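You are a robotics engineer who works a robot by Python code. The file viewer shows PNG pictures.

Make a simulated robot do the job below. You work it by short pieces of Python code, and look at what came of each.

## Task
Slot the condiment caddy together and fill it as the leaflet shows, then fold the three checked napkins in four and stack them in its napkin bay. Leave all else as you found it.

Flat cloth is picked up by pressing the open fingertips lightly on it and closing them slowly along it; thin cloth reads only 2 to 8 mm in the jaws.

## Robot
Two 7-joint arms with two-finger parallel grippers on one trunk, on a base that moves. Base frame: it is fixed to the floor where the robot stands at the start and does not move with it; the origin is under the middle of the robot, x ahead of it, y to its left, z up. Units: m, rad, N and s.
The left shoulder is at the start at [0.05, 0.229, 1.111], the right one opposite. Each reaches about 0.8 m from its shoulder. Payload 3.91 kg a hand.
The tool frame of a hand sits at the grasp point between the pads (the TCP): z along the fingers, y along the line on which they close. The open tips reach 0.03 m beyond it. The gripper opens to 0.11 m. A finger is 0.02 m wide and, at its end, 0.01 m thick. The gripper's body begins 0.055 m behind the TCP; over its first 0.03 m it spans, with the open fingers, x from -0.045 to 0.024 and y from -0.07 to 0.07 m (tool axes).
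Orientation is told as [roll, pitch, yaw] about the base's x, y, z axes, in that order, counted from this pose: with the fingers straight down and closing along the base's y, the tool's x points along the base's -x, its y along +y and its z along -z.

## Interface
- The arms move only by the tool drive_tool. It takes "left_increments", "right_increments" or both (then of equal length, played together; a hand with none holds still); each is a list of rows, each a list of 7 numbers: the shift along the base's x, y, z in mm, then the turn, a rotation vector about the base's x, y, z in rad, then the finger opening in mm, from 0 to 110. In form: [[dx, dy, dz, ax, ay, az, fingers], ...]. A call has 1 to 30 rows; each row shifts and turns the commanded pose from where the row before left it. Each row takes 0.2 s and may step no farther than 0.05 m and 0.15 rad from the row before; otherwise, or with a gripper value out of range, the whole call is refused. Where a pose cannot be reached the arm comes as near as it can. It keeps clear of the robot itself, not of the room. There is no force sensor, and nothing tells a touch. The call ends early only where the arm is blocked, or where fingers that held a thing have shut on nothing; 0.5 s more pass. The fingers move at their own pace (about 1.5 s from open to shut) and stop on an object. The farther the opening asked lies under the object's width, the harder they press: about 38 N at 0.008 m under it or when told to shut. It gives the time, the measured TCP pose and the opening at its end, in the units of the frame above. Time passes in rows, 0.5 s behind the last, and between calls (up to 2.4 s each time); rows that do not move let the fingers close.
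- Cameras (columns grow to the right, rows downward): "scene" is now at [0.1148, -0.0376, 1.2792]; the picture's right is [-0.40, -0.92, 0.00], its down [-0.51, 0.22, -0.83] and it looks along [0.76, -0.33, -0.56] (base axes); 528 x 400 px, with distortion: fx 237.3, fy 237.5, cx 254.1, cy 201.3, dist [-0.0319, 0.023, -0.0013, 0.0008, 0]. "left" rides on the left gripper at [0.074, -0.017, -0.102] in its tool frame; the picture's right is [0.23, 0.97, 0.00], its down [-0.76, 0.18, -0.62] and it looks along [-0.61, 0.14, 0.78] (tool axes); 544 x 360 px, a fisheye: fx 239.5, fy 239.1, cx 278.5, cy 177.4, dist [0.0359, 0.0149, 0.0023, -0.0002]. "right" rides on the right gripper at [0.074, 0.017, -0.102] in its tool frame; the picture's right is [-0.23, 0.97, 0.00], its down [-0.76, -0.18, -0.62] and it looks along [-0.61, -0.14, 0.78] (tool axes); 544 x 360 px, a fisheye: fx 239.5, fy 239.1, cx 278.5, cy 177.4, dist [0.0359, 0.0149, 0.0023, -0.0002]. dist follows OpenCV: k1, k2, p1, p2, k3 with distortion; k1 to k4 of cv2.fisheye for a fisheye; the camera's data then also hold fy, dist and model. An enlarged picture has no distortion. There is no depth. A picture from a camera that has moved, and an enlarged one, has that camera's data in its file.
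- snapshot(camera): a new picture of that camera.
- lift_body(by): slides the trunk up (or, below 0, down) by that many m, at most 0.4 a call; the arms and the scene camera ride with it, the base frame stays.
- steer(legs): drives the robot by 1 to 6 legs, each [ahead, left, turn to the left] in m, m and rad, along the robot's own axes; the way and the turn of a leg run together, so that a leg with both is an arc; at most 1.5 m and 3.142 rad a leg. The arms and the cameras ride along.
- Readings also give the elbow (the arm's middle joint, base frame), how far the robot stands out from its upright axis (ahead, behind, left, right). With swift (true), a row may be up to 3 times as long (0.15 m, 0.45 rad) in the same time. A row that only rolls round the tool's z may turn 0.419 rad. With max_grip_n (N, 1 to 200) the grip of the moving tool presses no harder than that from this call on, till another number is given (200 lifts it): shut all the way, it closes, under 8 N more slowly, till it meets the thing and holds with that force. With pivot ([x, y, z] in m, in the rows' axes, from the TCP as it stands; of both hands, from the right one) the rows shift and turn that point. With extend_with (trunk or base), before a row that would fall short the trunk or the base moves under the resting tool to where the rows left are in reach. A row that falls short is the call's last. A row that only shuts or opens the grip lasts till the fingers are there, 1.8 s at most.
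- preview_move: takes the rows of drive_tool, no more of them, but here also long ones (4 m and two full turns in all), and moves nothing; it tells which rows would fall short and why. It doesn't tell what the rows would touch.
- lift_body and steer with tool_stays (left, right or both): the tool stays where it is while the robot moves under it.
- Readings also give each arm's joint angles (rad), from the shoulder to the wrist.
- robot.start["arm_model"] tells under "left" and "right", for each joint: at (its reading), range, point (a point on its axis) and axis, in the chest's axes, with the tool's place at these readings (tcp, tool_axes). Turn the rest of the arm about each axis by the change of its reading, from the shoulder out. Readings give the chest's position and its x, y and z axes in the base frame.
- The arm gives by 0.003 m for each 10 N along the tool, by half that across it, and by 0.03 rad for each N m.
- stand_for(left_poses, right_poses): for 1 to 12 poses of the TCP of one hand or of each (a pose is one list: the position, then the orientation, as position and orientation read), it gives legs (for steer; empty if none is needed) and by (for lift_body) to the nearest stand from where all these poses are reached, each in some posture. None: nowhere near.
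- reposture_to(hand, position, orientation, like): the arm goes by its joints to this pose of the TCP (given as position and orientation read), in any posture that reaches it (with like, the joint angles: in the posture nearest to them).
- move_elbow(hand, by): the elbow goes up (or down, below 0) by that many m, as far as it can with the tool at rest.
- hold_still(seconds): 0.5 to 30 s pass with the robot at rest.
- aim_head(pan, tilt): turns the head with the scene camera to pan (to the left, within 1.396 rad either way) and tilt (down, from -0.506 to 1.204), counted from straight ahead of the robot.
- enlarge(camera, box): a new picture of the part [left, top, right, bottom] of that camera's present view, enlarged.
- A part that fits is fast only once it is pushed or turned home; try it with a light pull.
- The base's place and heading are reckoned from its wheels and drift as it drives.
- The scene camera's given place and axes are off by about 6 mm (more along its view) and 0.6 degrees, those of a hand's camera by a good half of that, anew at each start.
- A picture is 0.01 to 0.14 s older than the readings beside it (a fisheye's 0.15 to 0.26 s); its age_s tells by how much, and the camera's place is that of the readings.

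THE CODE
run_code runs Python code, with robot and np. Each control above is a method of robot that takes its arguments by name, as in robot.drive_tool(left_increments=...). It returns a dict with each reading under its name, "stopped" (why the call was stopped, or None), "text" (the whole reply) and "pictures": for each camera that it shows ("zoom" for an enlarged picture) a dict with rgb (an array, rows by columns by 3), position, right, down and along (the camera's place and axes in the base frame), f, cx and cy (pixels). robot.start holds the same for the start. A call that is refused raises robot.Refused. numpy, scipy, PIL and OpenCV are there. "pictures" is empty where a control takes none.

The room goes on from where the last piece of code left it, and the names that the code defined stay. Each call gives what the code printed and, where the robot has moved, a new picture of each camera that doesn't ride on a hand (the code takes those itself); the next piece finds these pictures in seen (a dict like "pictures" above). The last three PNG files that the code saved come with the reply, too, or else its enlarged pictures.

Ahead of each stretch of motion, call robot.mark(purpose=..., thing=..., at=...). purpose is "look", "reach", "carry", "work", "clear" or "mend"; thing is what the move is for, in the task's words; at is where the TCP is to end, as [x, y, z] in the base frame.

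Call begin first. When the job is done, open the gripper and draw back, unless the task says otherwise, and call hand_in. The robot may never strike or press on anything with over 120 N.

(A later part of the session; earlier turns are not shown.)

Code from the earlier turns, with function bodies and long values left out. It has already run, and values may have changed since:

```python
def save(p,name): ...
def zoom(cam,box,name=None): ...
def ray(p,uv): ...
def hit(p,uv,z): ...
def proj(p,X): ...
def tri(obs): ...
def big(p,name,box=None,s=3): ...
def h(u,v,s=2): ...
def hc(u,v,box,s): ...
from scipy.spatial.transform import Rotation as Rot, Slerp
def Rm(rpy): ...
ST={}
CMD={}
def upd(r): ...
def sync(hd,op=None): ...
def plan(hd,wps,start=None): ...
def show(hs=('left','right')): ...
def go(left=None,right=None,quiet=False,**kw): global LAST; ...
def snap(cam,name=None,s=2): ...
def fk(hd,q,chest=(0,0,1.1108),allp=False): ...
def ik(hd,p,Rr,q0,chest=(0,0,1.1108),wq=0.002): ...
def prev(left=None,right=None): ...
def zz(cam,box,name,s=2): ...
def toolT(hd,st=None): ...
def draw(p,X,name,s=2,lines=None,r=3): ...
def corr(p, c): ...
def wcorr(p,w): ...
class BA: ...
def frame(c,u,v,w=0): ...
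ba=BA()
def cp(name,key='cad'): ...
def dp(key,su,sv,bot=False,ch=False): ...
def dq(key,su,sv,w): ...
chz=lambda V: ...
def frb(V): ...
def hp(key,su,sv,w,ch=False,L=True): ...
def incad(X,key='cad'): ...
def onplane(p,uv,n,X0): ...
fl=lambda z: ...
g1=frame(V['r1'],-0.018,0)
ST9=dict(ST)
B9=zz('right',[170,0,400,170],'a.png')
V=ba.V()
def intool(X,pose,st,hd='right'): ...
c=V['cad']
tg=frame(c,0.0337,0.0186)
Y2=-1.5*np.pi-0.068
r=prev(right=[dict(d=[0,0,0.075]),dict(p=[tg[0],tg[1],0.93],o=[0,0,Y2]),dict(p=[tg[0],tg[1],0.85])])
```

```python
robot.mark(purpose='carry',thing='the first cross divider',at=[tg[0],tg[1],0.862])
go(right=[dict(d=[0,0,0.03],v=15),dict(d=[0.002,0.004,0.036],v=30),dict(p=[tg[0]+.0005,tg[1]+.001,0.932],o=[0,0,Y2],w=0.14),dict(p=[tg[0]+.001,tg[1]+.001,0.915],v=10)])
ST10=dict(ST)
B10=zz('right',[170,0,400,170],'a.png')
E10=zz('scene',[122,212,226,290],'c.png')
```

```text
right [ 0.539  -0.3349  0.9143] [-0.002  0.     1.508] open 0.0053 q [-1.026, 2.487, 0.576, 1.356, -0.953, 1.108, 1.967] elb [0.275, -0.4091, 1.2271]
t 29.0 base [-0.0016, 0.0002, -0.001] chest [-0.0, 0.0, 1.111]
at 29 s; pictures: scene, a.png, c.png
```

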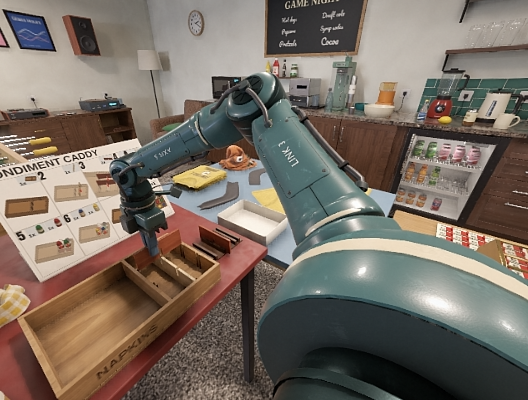

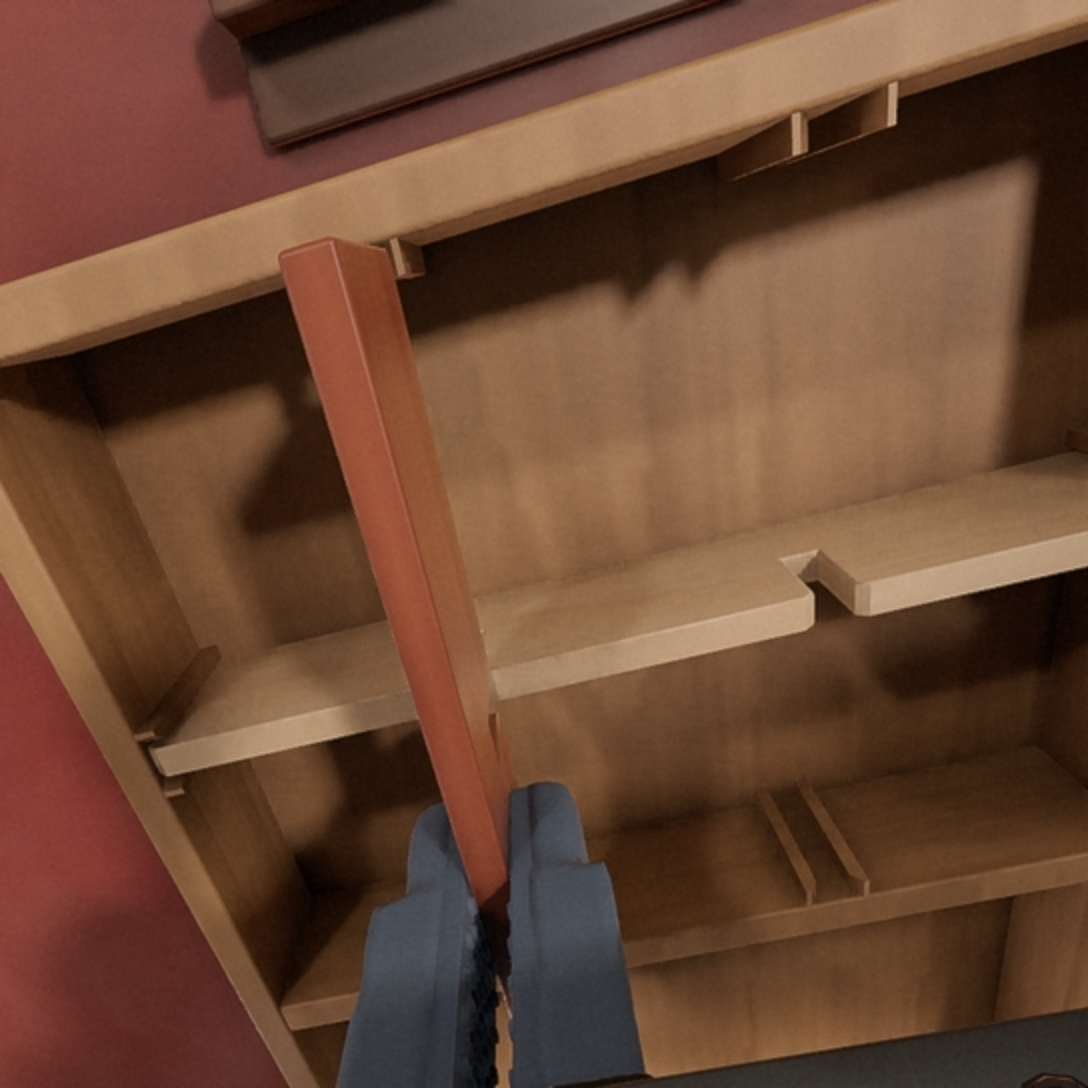

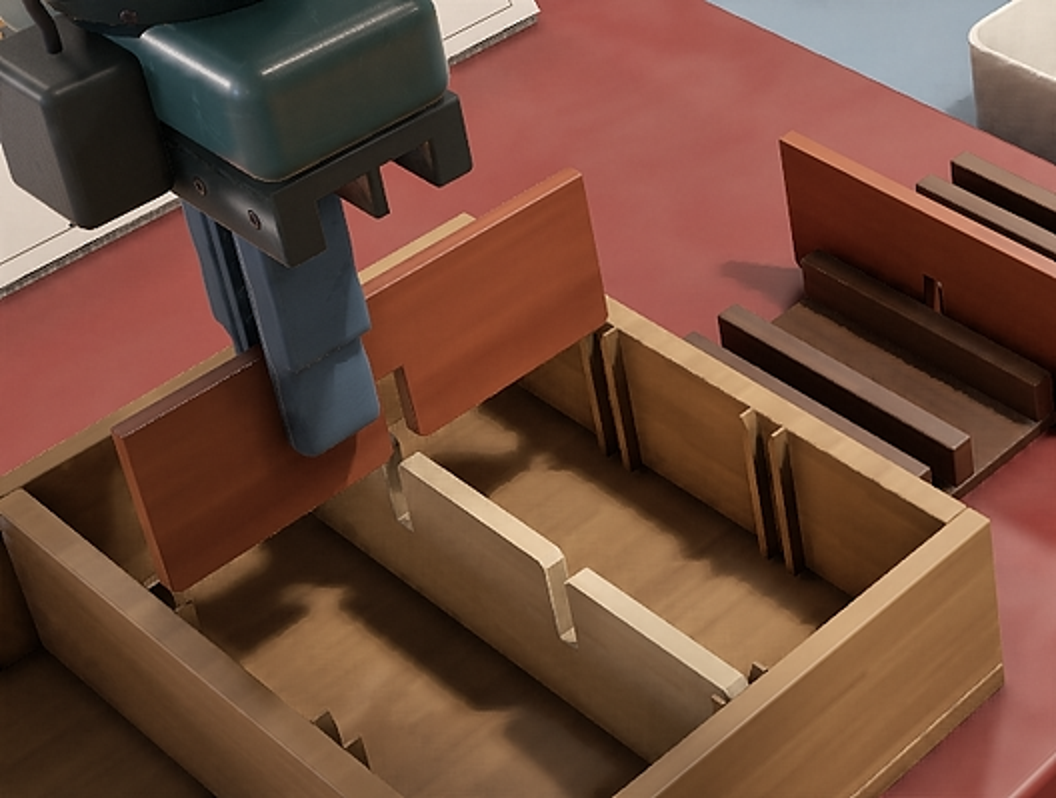

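```python
def held(key,pose,B,E,cadpts,hpts,spts,init):
    ba.par(pose,np.zeros(6),np.array([.002]*3+[.005]*3)); ba.par(key,init,0.02); ba.par(key+'_t',[0,0],0.008)
    for k,uv in cadpts.items(): ba.add(B,'cR',pose,cp(k),h(*uv),0.8)
    for a,uv in hpts: ba.add(B,'cR',pose,hp(key,*a,L=False),h(*uv),0.8)
    for a,uv in spts: ba.add(E,'cS',None,hp(key,*a,L=False),h(*uv),0.8)
    ba.solve(False); V=ba.V()
    print(pose,V[pose],V[key],V[key+'_t'],'dd',V['dd'],'dim',V['dim'],'cad',V['cad'],'rms',np.sqrt((ba.res**2).mean()),[(i,ba.res[i].round(1)) for i in range(len(ba.res)) if np.abs(ba.res[i]).max()>3])
    for su in(1,-1): print(su,incad((hp(key,su,1,'bot',L=False)(V)+hp(key,su,-1,'bot',L=False)(V))/2),V['dim'][1]*500,V['dim'][6]*1000)
held('h1','p10',B10,E10,{'r2':(393,240),'r3':(796,113),'r4':(894,84),'m3':(811,903),'m4':(867,892),'FMr':(281,1008),'FMl':(293,1030),'fr':(135,739),'fl':(166,795)},
 [((1,1,'top'),(279,254)),((1,-1,'top'),(330,237)),((1,-1,'bot'),(386,250))],
 [((-1,1,'top'),(111,430)),((-1,-1,'top'),(122,438)),((-1,1,'bot'),(163,583)),((-1,-1,'bot'),(173,592)),((1,1,'top'),(571,168)),((1,-1,'top'),(582,175)),((1,-1,'bot'),(608,322))],
 [0.538,-0.354,-np.pi/2-0.07,0.908])
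```

```text
p10 [ 0.0003 -0.0018 -0.0006  0.0087  0.012  -0.0088] [ 0.5361 -0.3545 -1.6377  0.908 ] [-0.0074  0.0079] dd [0.127  0.0053 0.0474 0.1944 0.0056 0.0493] dim [0.1966 0.1288 0.0077 0.0075 0.1899 0.0062 0.0338 0.0565] cad [ 0.5049 -0.3518 -0.0708  0.8562] rms 0.8425094817761044 []
1 [ 31.2304 -63.5976   3.8873] 64.39125964701616 33.76948618798637
-1 [30.7345 63.4138  4.8933] 64.39125964701616 33.76948618798637
at 29 s; pictures: none, as the robot has not moved
```

```python
go(right=[dict(d=[0.0026,-0.0001,0],n=1),dict(n=1),dict(d=[0,0,-0.015],v=5)])
B11=zz('right',[170,0,400,170],'a.png')
E11=zz('scene',[122,212,226,290],'c.png')
```

```text
right [ 0.542  -0.3351  0.8992] [0.    0.    1.508] open 0.0053 q [-1.061, 2.498, 0.572, 1.337, -0.951, 1.08, 1.958] elb [0.2799, -0.406, 1.2199]
t 30.4 base [-0.0016, 0.0002, -0.001] chest [-0.0, 0.0, 1.111]
at 30 s; pictures: scene, a.png, c.png
```

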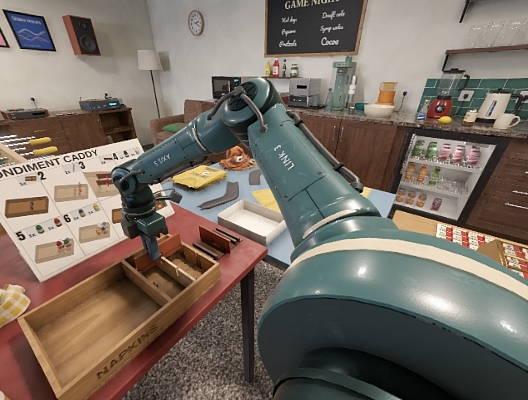

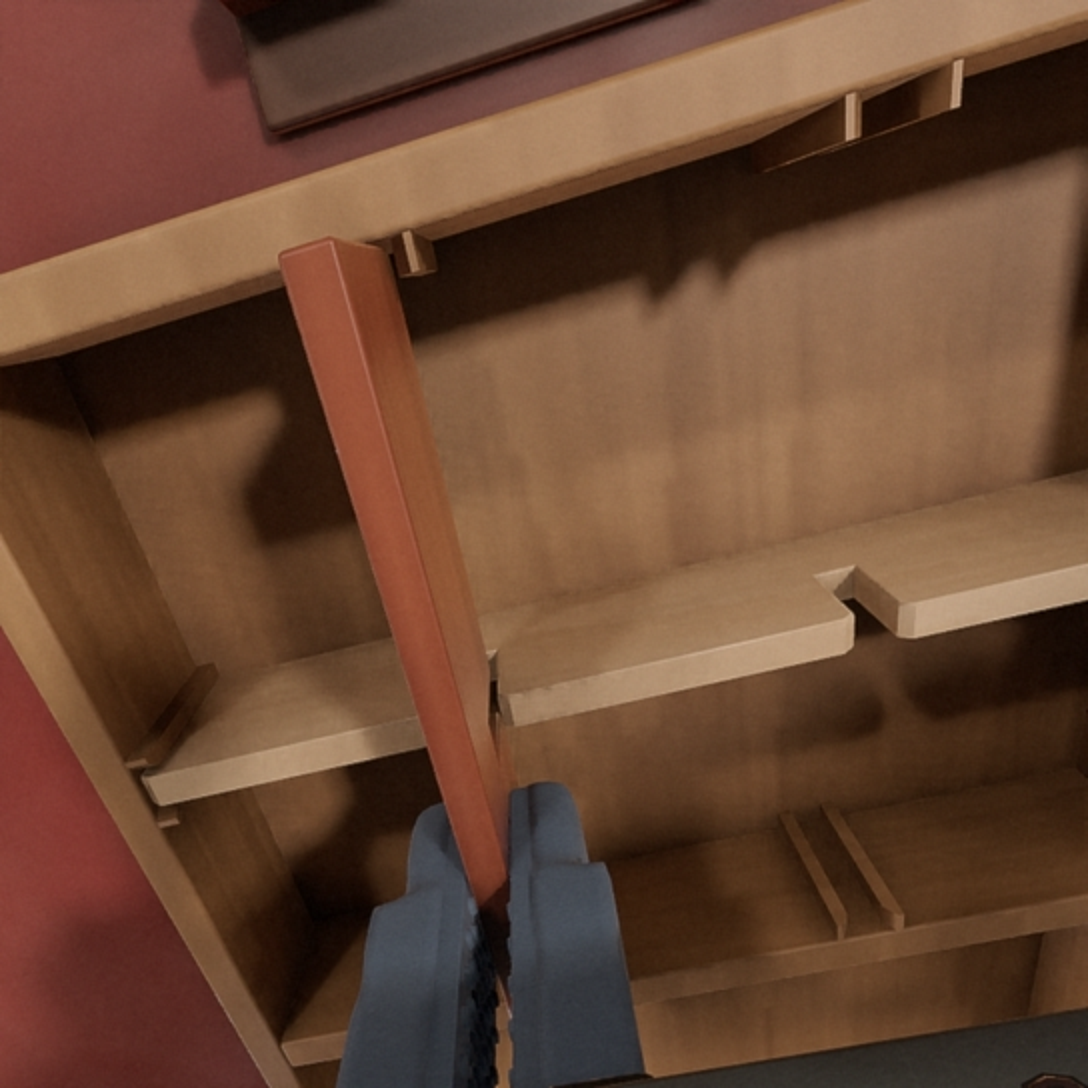

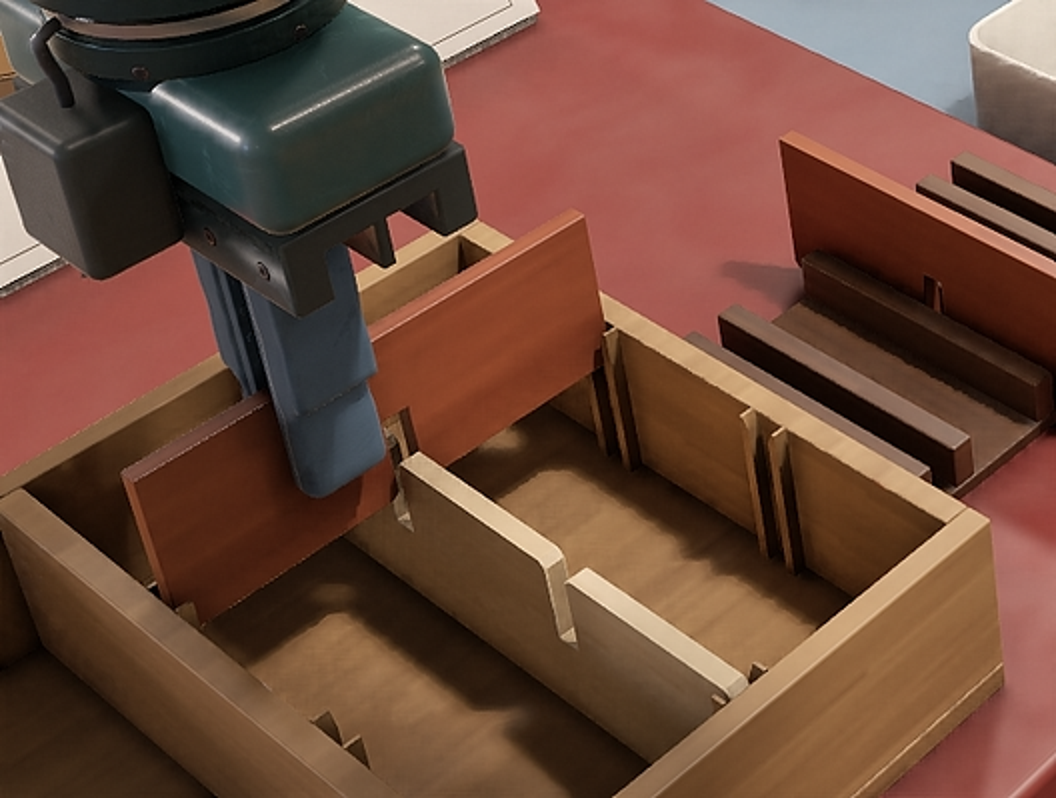

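```python
robot.mark(purpose='work',thing='the first cross divider',at=[0.542,-0.335,0.857])
go(right=[dict(d=[-0.0003,0,-0.030],v=10),dict(d=[0,0,-0.013],v=5)])
print(CMD['right'][0])
B12=zz('right',[170,0,400,170],'a.png')
E12=zz('scene',[122,212,226,290],'c.png')
```

```text
right [ 0.5418 -0.3345  0.862 ] [-0.005  0.002  1.51 ] open 0.0053 q [-1.141, 2.515, 0.557, 1.321, -0.958, 0.998, 1.96] elb [0.291, -0.4019, 1.2029]
t 32.0 base [-0.0016, 0.0002, -0.001] chest [-0.001, 0.0004, 1.111]
[ 0.5431 -0.3348  0.857 ]
at 32 s; pictures: scene, a.png, c.png
```

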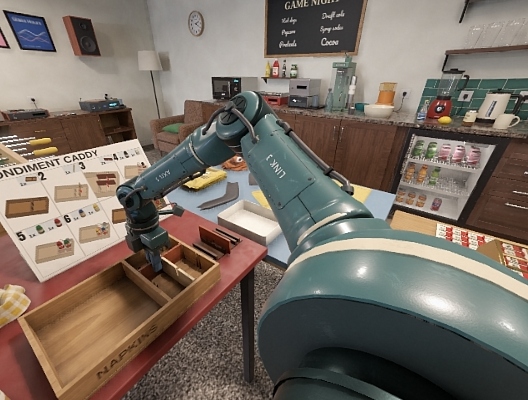

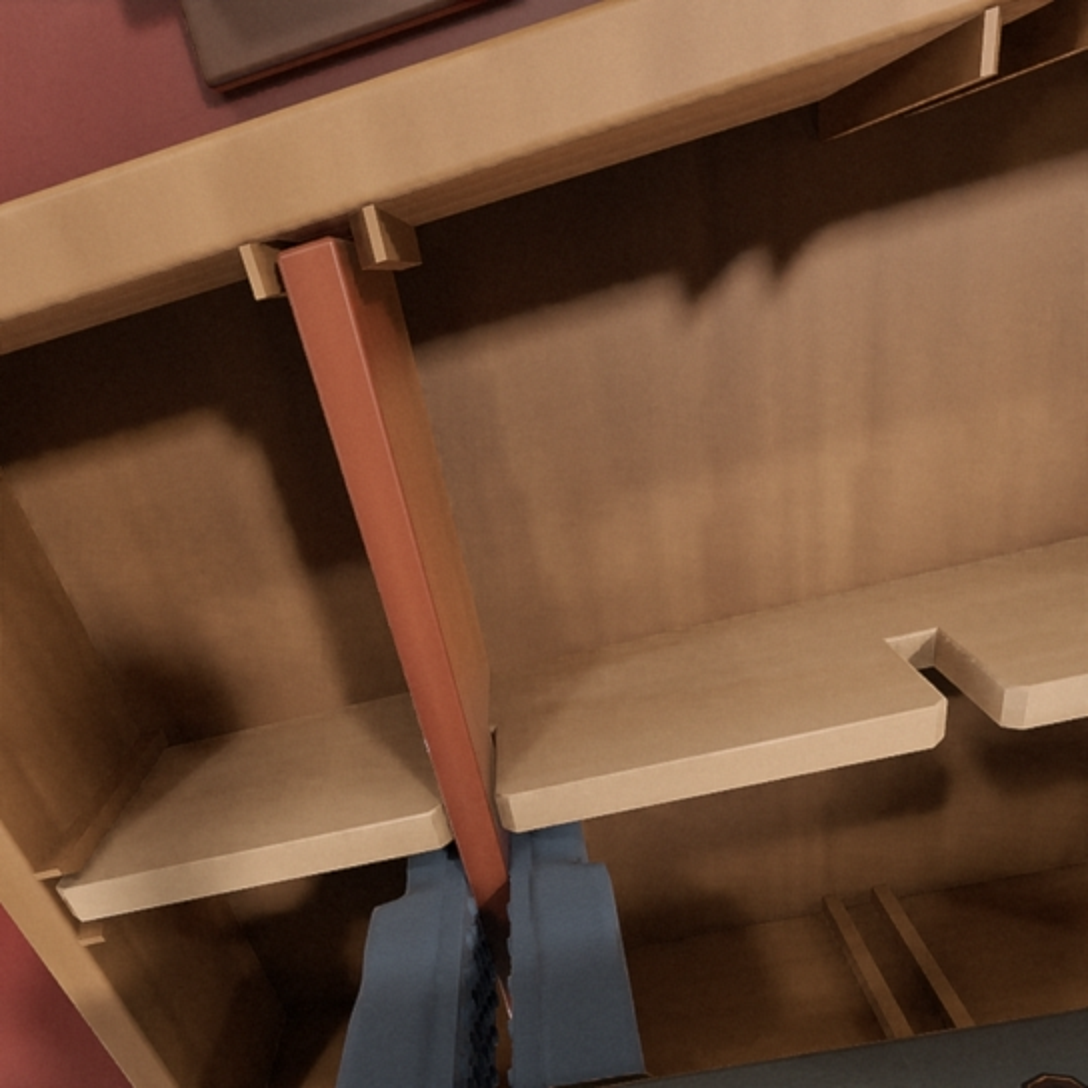

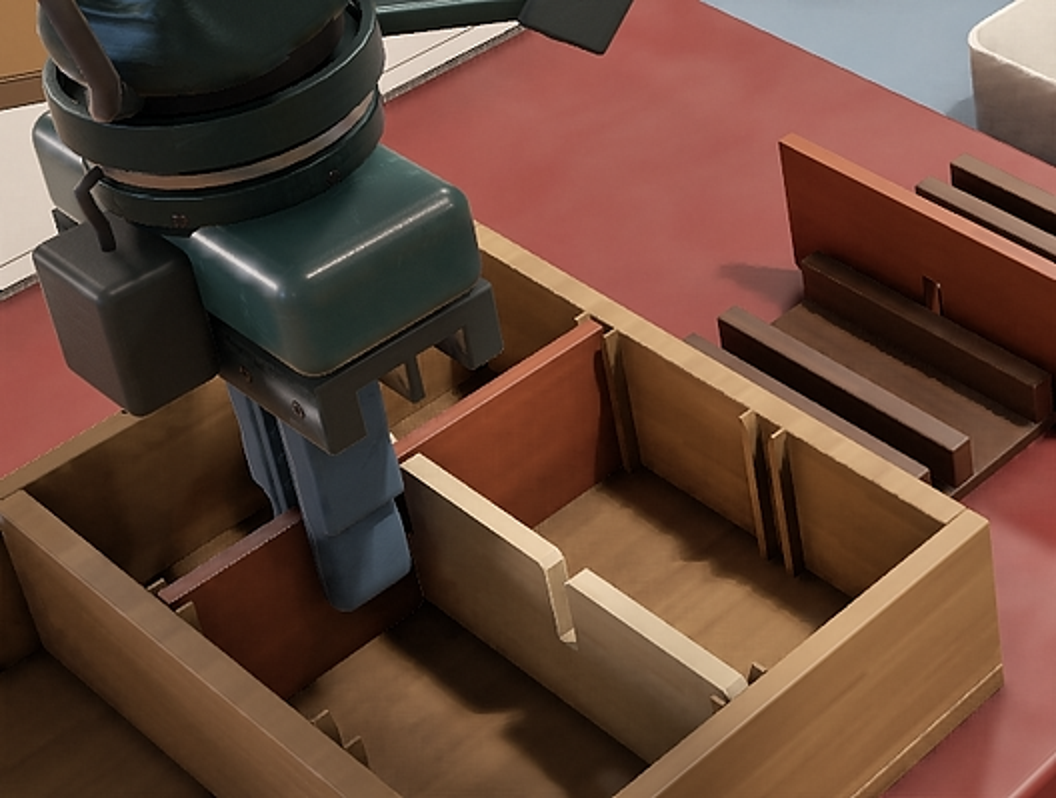

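```python
go(right=[dict(d=[0,0,-0.008],v=3)])
E13=zz('scene',[122,212,226,290],'a.png')
z0=ST['right_position'][2]
go(right=[dict(p=[0.5431,-0.3348,z0],v=7),dict(d=[0,0,0.003],n=2)])
E14=zz('scene',[122,212,226,290],'c.png')
```

```text
right [ 0.5418 -0.3345  0.862 ] [-0.007  0.     1.508] open 0.0053 q [-1.138, 2.529, 0.534, 1.314, -0.93, 0.984, 1.946] elb [0.293, -0.399, 1.205]
t 33.1 base [-0.0016, 0.0002, -0.001] chest [-0.0024, 0.0012, 1.1114]
right [ 0.5411 -0.3352  0.8643] [-0.002  0.     1.509] open 0.0053 q [-1.122, 2.527, 0.527, 1.325, -0.927, 0.991, 1.946] elb [0.2909, -0.4001, 1.2081]
t 34.1 base [-0.0016, 0.0002, -0.001] chest [0.0, 0.0001, 1.1113]
at 34 s; pictures: scene, a.png, c.png
```

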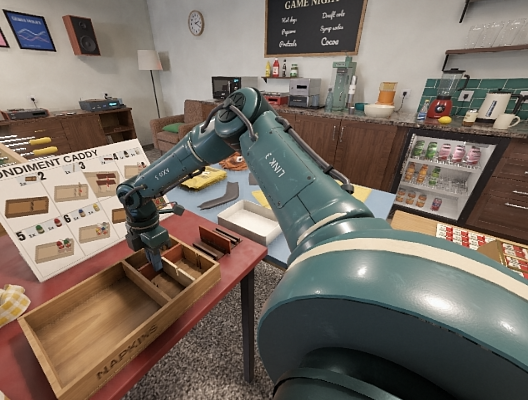

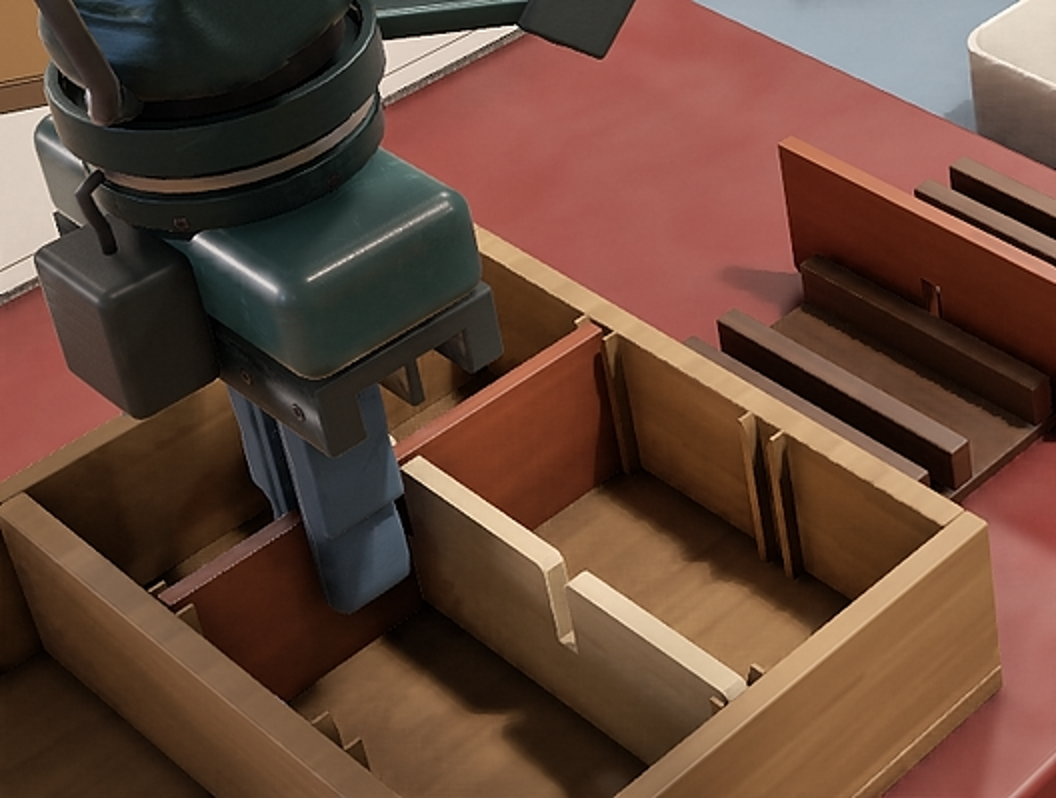

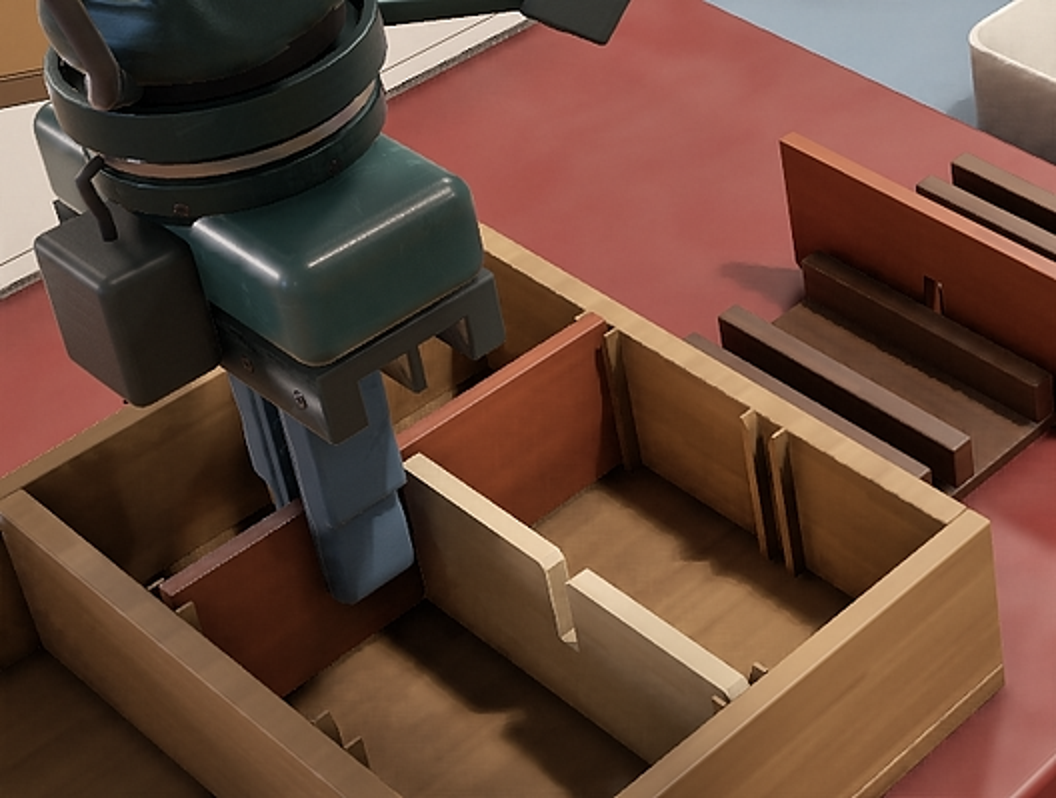

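```python
go(right=[dict(p=[0.5431,-0.3348,0.857],v=5),dict(p=[0.5431,-0.3348,0.861],n=1),dict(g=22,n=1)],quiet=True)
V=ba.V(); g2=frame(V['r2'],-0.018,0); print(g2)
robot.mark(purpose='reach',thing='the second cross divider',at=[g2[0],g2[1],0.859])
go(right=[dict(d=[0,0,0.04],v=20),dict(p=[g2[0]+.002,g2[1]+.006,0.912],o=[0,0,-np.pi-0.067],w=0.145),dict(p=[g2[0]+.001,g2[1]+.0005,0.897],v=15)])
ST15=dict(ST)
B15=zz('right',[170,0,400,170],'a.png')
E15=zz('scene',[122,212,226,290],'c.png')
```

```text
[ 0.4759 -0.5089  0.8536]
right [ 0.4754 -0.5087  0.8962] [-0.002 -0.002  3.077] open 0.0223 q [-0.969, 2.089, 0.532, 1.297, -1.131, 1.197, 0.072] elb [0.1939, -0.4929, 1.1881]
t 38.7 base [-0.0016, 0.0002, -0.001] chest [-0.0001, 0.0001, 1.1107]
at 39 s; pictures: scene, a.png, c.png
```

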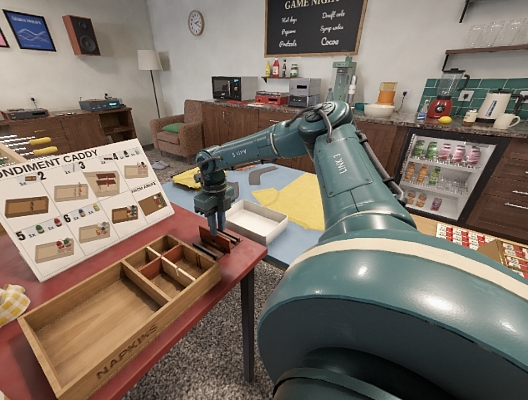

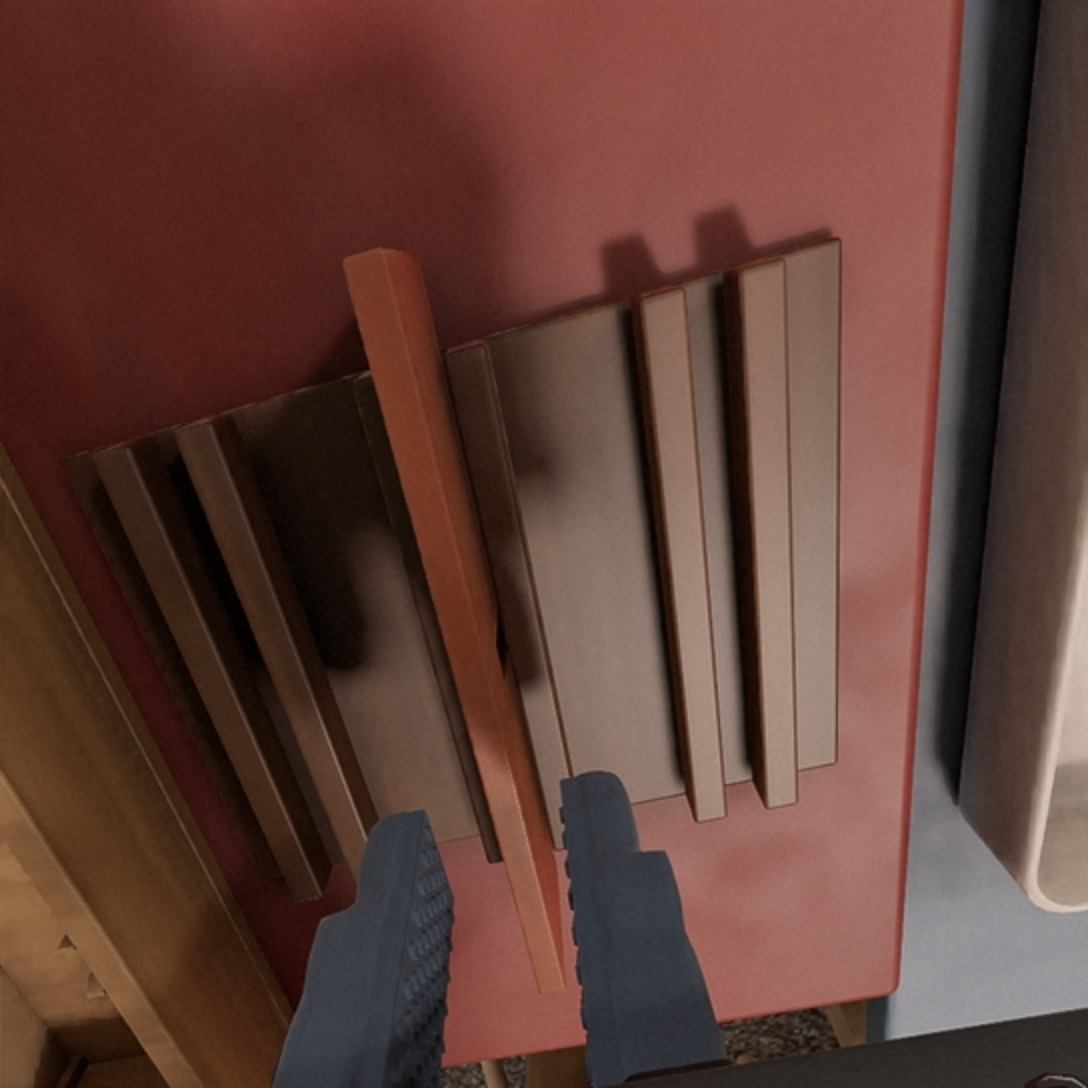

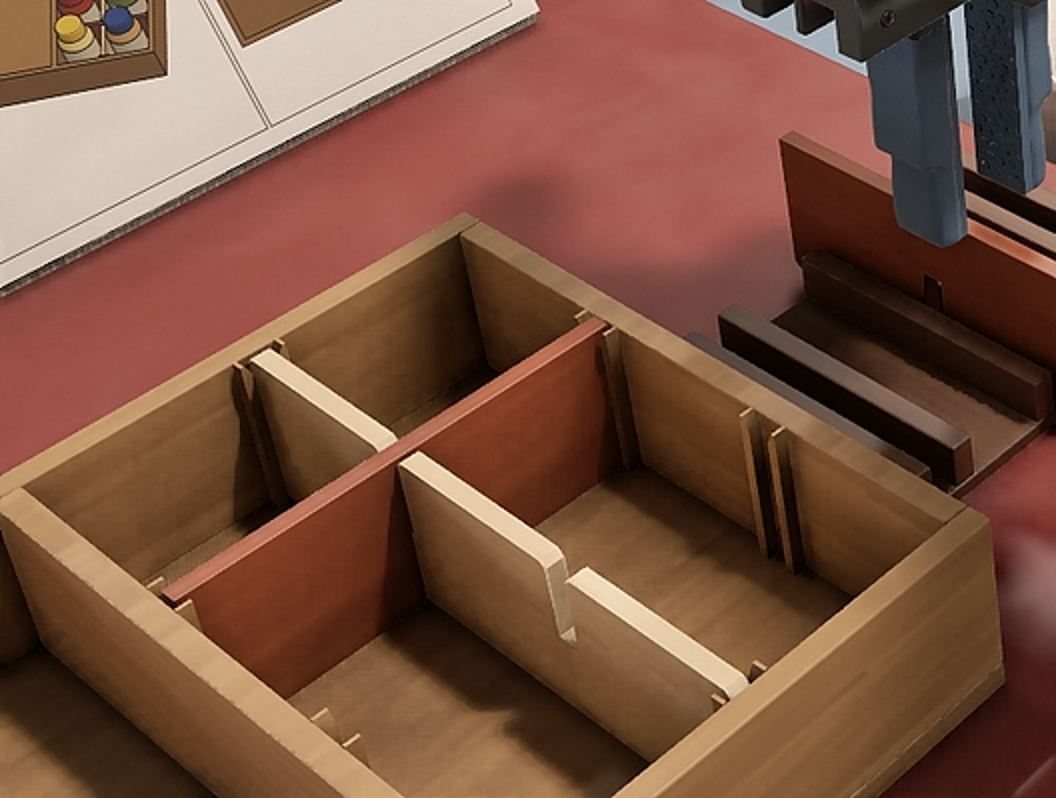

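```python
go(right=[dict(d=[0,-0.0004,-0.0375],v=15),dict(g=0,n=1)])
assert ST['right_opening']>0.003
tg=np.array([0.4755,-0.3306])
robot.mark(purpose='carry',thing='the second cross divider',at=[tg[0],tg[1],0.862])
go(right=[dict(d=[0,0,0.03],v=15),dict(d=[0.0,0.006,0.036],v=30),dict(p=[tg[0],tg[1],0.932],o=[0,0,Y2],w=0.14),dict(p=[tg[0],tg[1],0.915],v=10)])
ST16=dict(ST)
B16=zz('right',[170,0,400,170],'a.png')
E16=zz('scene',[122,212,226,290],'c.png')
```

```text
right [ 0.4757 -0.5093  0.8578] [ 0.    -0.003  3.079] open 0.0053 q [-1.049, 2.129, 0.478, 1.272, -1.072, 1.082, 0.044] elb [0.2079, -0.487, 1.1812]
t 40.3 base [-0.0016, 0.0002, -0.001] chest [-0.0001, 0.0001, 1.1109]
right [ 0.4742 -0.3303  0.9139] [ 0.    -0.002  1.508] open 0.0053 q [-0.846, 2.372, 0.469, 1.682, -1.058, 1.035, 2.117] elb [0.2329, -0.438, 1.2481]
t 44.4 base [-0.0016, 0.0002, -0.001] chest [-0.0001, 0.0, 1.1101]
at 44 s; pictures: scene, a.png, c.png
```

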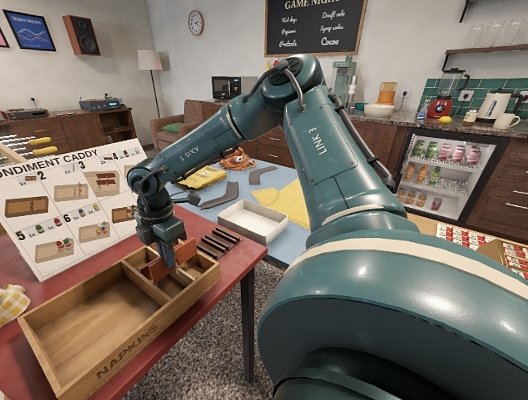

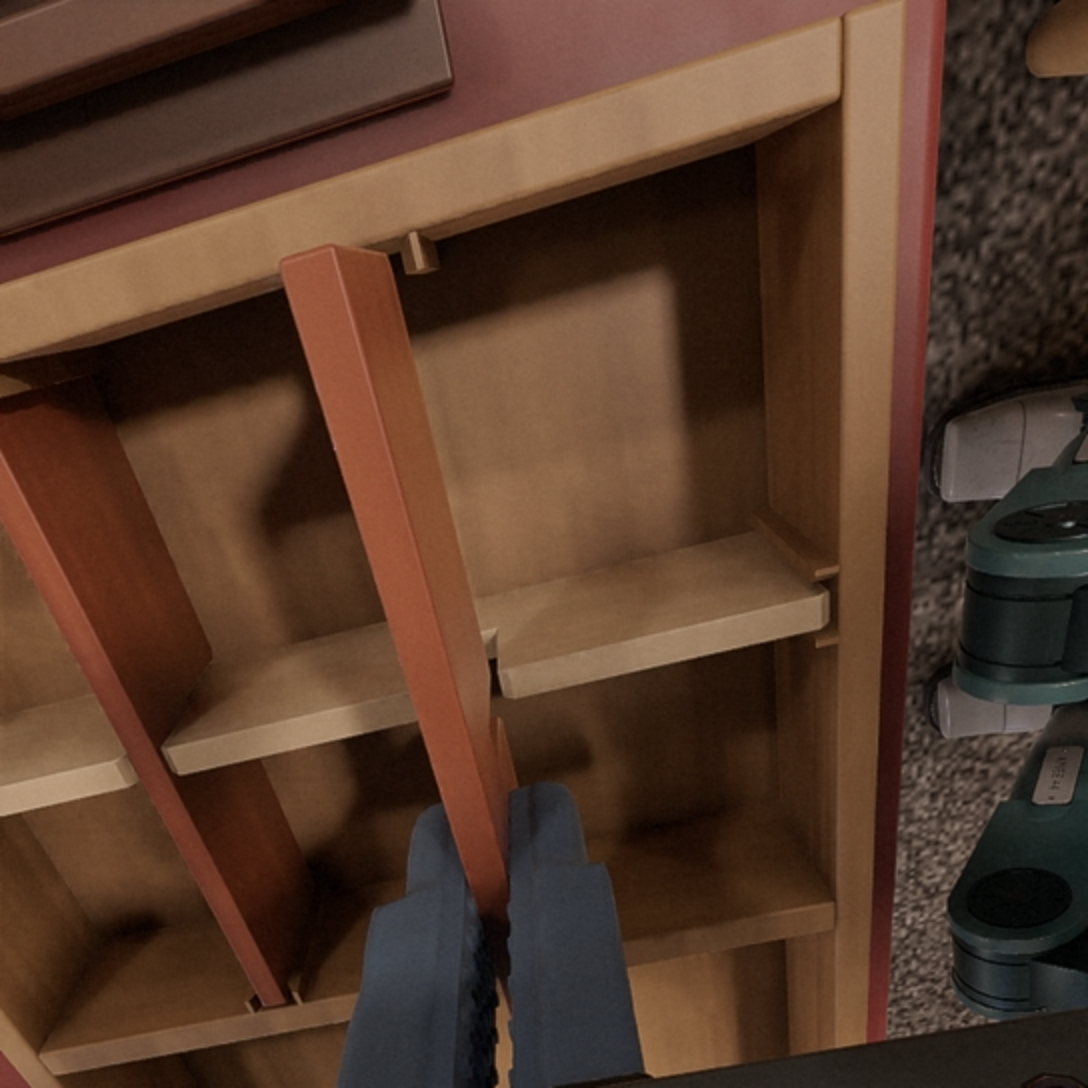

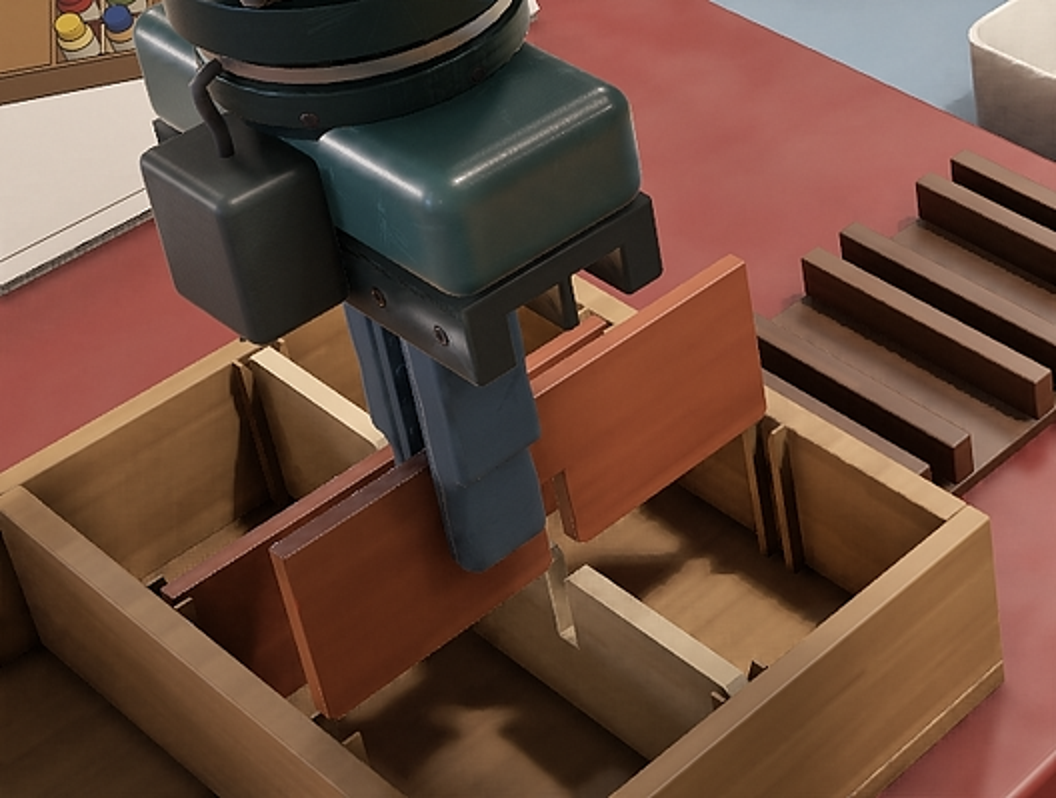

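```python
held('h2','p16',B16,E16,{'r4':(410,233),'NRi':(840,100),'NRo':(903,-3),'nr':(838,569),'nl':(837,641),'NMr':(834,901),'NMl':(833,930),'m1':(249,1012),'m2':(300,1003),'FMr':(38,1055),'FMl':(53,1074)},
 [((1,1,'top'),(280,260)),((1,-1,'top'),(331,244)),((1,-1,'bot'),(386,254))],
 [((-1,1,'top'),(269,549)),((-1,-1,'top'),(283,560)),((-1,1,'bot'),(318,709)),((-1,-1,'bot'),(331,719)),((1,1,'top'),(731,254)),((1,-1,'top'),(743,262)),((1,-1,'bot'),(766,412))],
 [0.471,-0.35,-np.pi/2-0.07,0.908])
```

```text
p16 [ 0.     -0.0009 -0.0001  0.0017  0.0103 -0.0061] [ 0.4714 -0.3491 -1.6389  0.9089] [-0.0057  0.0031] dd [0.127  0.0052 0.0476 0.1944 0.0056 0.0494] dim [0.1966 0.1289 0.0077 0.0076 0.1898 0.0062 0.0338 0.0565] cad [ 0.505  -0.3519 -0.0706  0.8562] rms 0.8315448287986352 []
1 [-33.7435 -62.9426   4.7993] 64.4304158308694 33.77826822371807
-1 [-34.0576  64.0201   5.192 ] 64.4304158308694 33.77826822371807
at 44 s; pictures: none, as the robot has not moved
```

```python
go(right=[dict(d=[0,-0.0005,-0.002],n=1),dict(d=[0,0,-0.014],v=5)])
assert abs(ST['right_position'][2]-CMD['right'][0][2])<0.002
robot.mark(purpose='work',thing='the second cross divider',at=[0.4755,-0.331,0.857])
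go(right=[dict(d=[0,0,-0.029],v=10),dict(d=[0,0,-0.013],v=5),dict(d=[0,0,-0.006],v=3)])
print(CMD['right'][0])
E17=zz('scene',[122,212,226,290],'c.png')
```

```text
right [ 0.4744 -0.3305  0.8973] [ 0.002 -0.002  1.51 ] open 0.0053 q [-0.883, 2.381, 0.463, 1.679, -1.068, 0.997, 2.121] elb [0.24, -0.436, 1.2419]
t 45.5 base [-0.0016, 0.0002, -0.001] chest [-0.0001, 0.0, 1.1101]
right [ 0.4744 -0.3309  0.8607] [-0.004  0.     1.51 ] open 0.0053 q [-0.976, 2.403, 0.447, 1.656, -1.091, 0.904, 2.128] elb [0.2551, -0.431, 1.227]
t 47.3 base [-0.0017, 0.0001, -0.001] chest [-0.0021, 0.0008, 1.1103]
[ 0.4755 -0.3311  0.851 ]
at 47 s; pictures: scene, c.png
```

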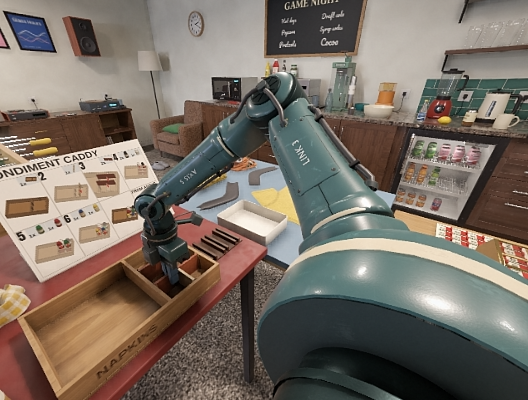

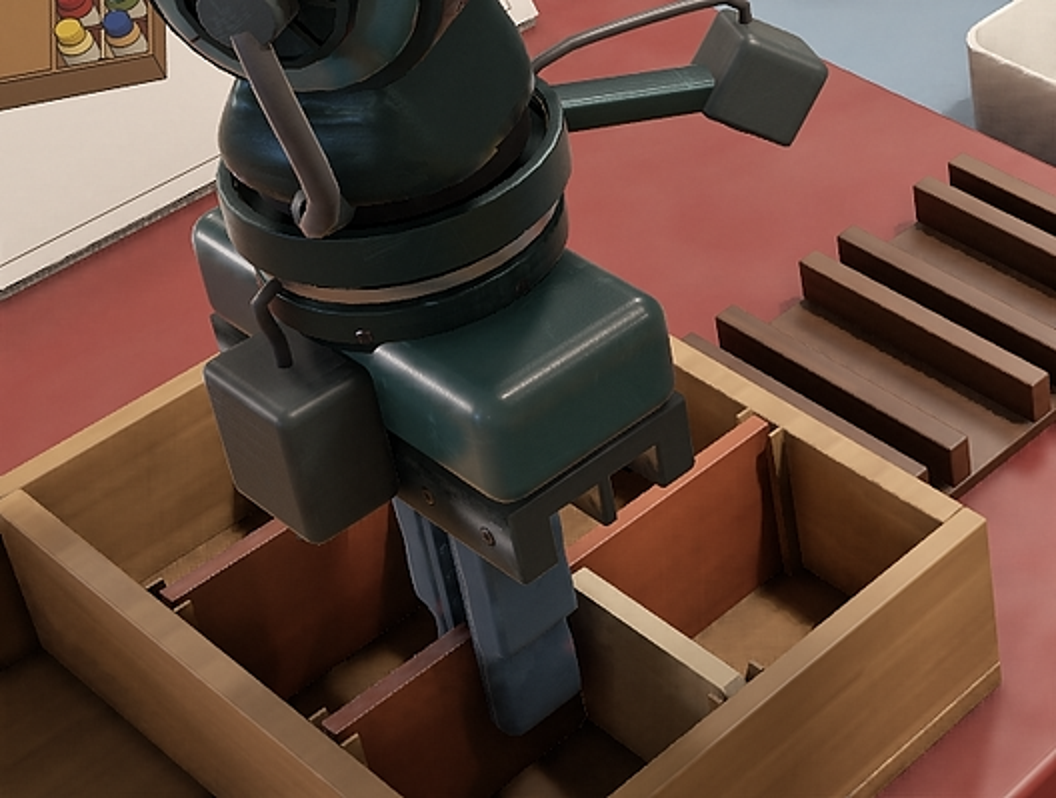

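```python
robot.mark(purpose='clear',thing='the second cross divider',at=[0.46,-0.33,1.0])
go(right=[dict(p=[0.4755,-0.3311,0.860],v=9),dict(g=22,n=1)],quiet=True)
W1=zz('right',[380,60,530,300],'a.png')
go(right=[dict(d=[0,0,0.05],v=25),dict(p=[0.46,-0.33,1.0],g=70)])
W2=zz('right',[380,60,530,300],'b.png')
E18=zz('scene',[122,212,226,290],'c.png')
```

```text
right [ 0.4585 -0.3297  0.9992] [0.    0.002 1.508] open 0.07 q [-0.634, 2.34, 0.487, 1.723, -0.993, 1.23, 2.108] elb [0.1961, -0.4449, 1.2787]
t 49.8 base [-0.0016, 0.0002, -0.001] chest [0.0, 0.0001, 1.11]
at 50 s; pictures: scene, a.png, b.png, c.png
```

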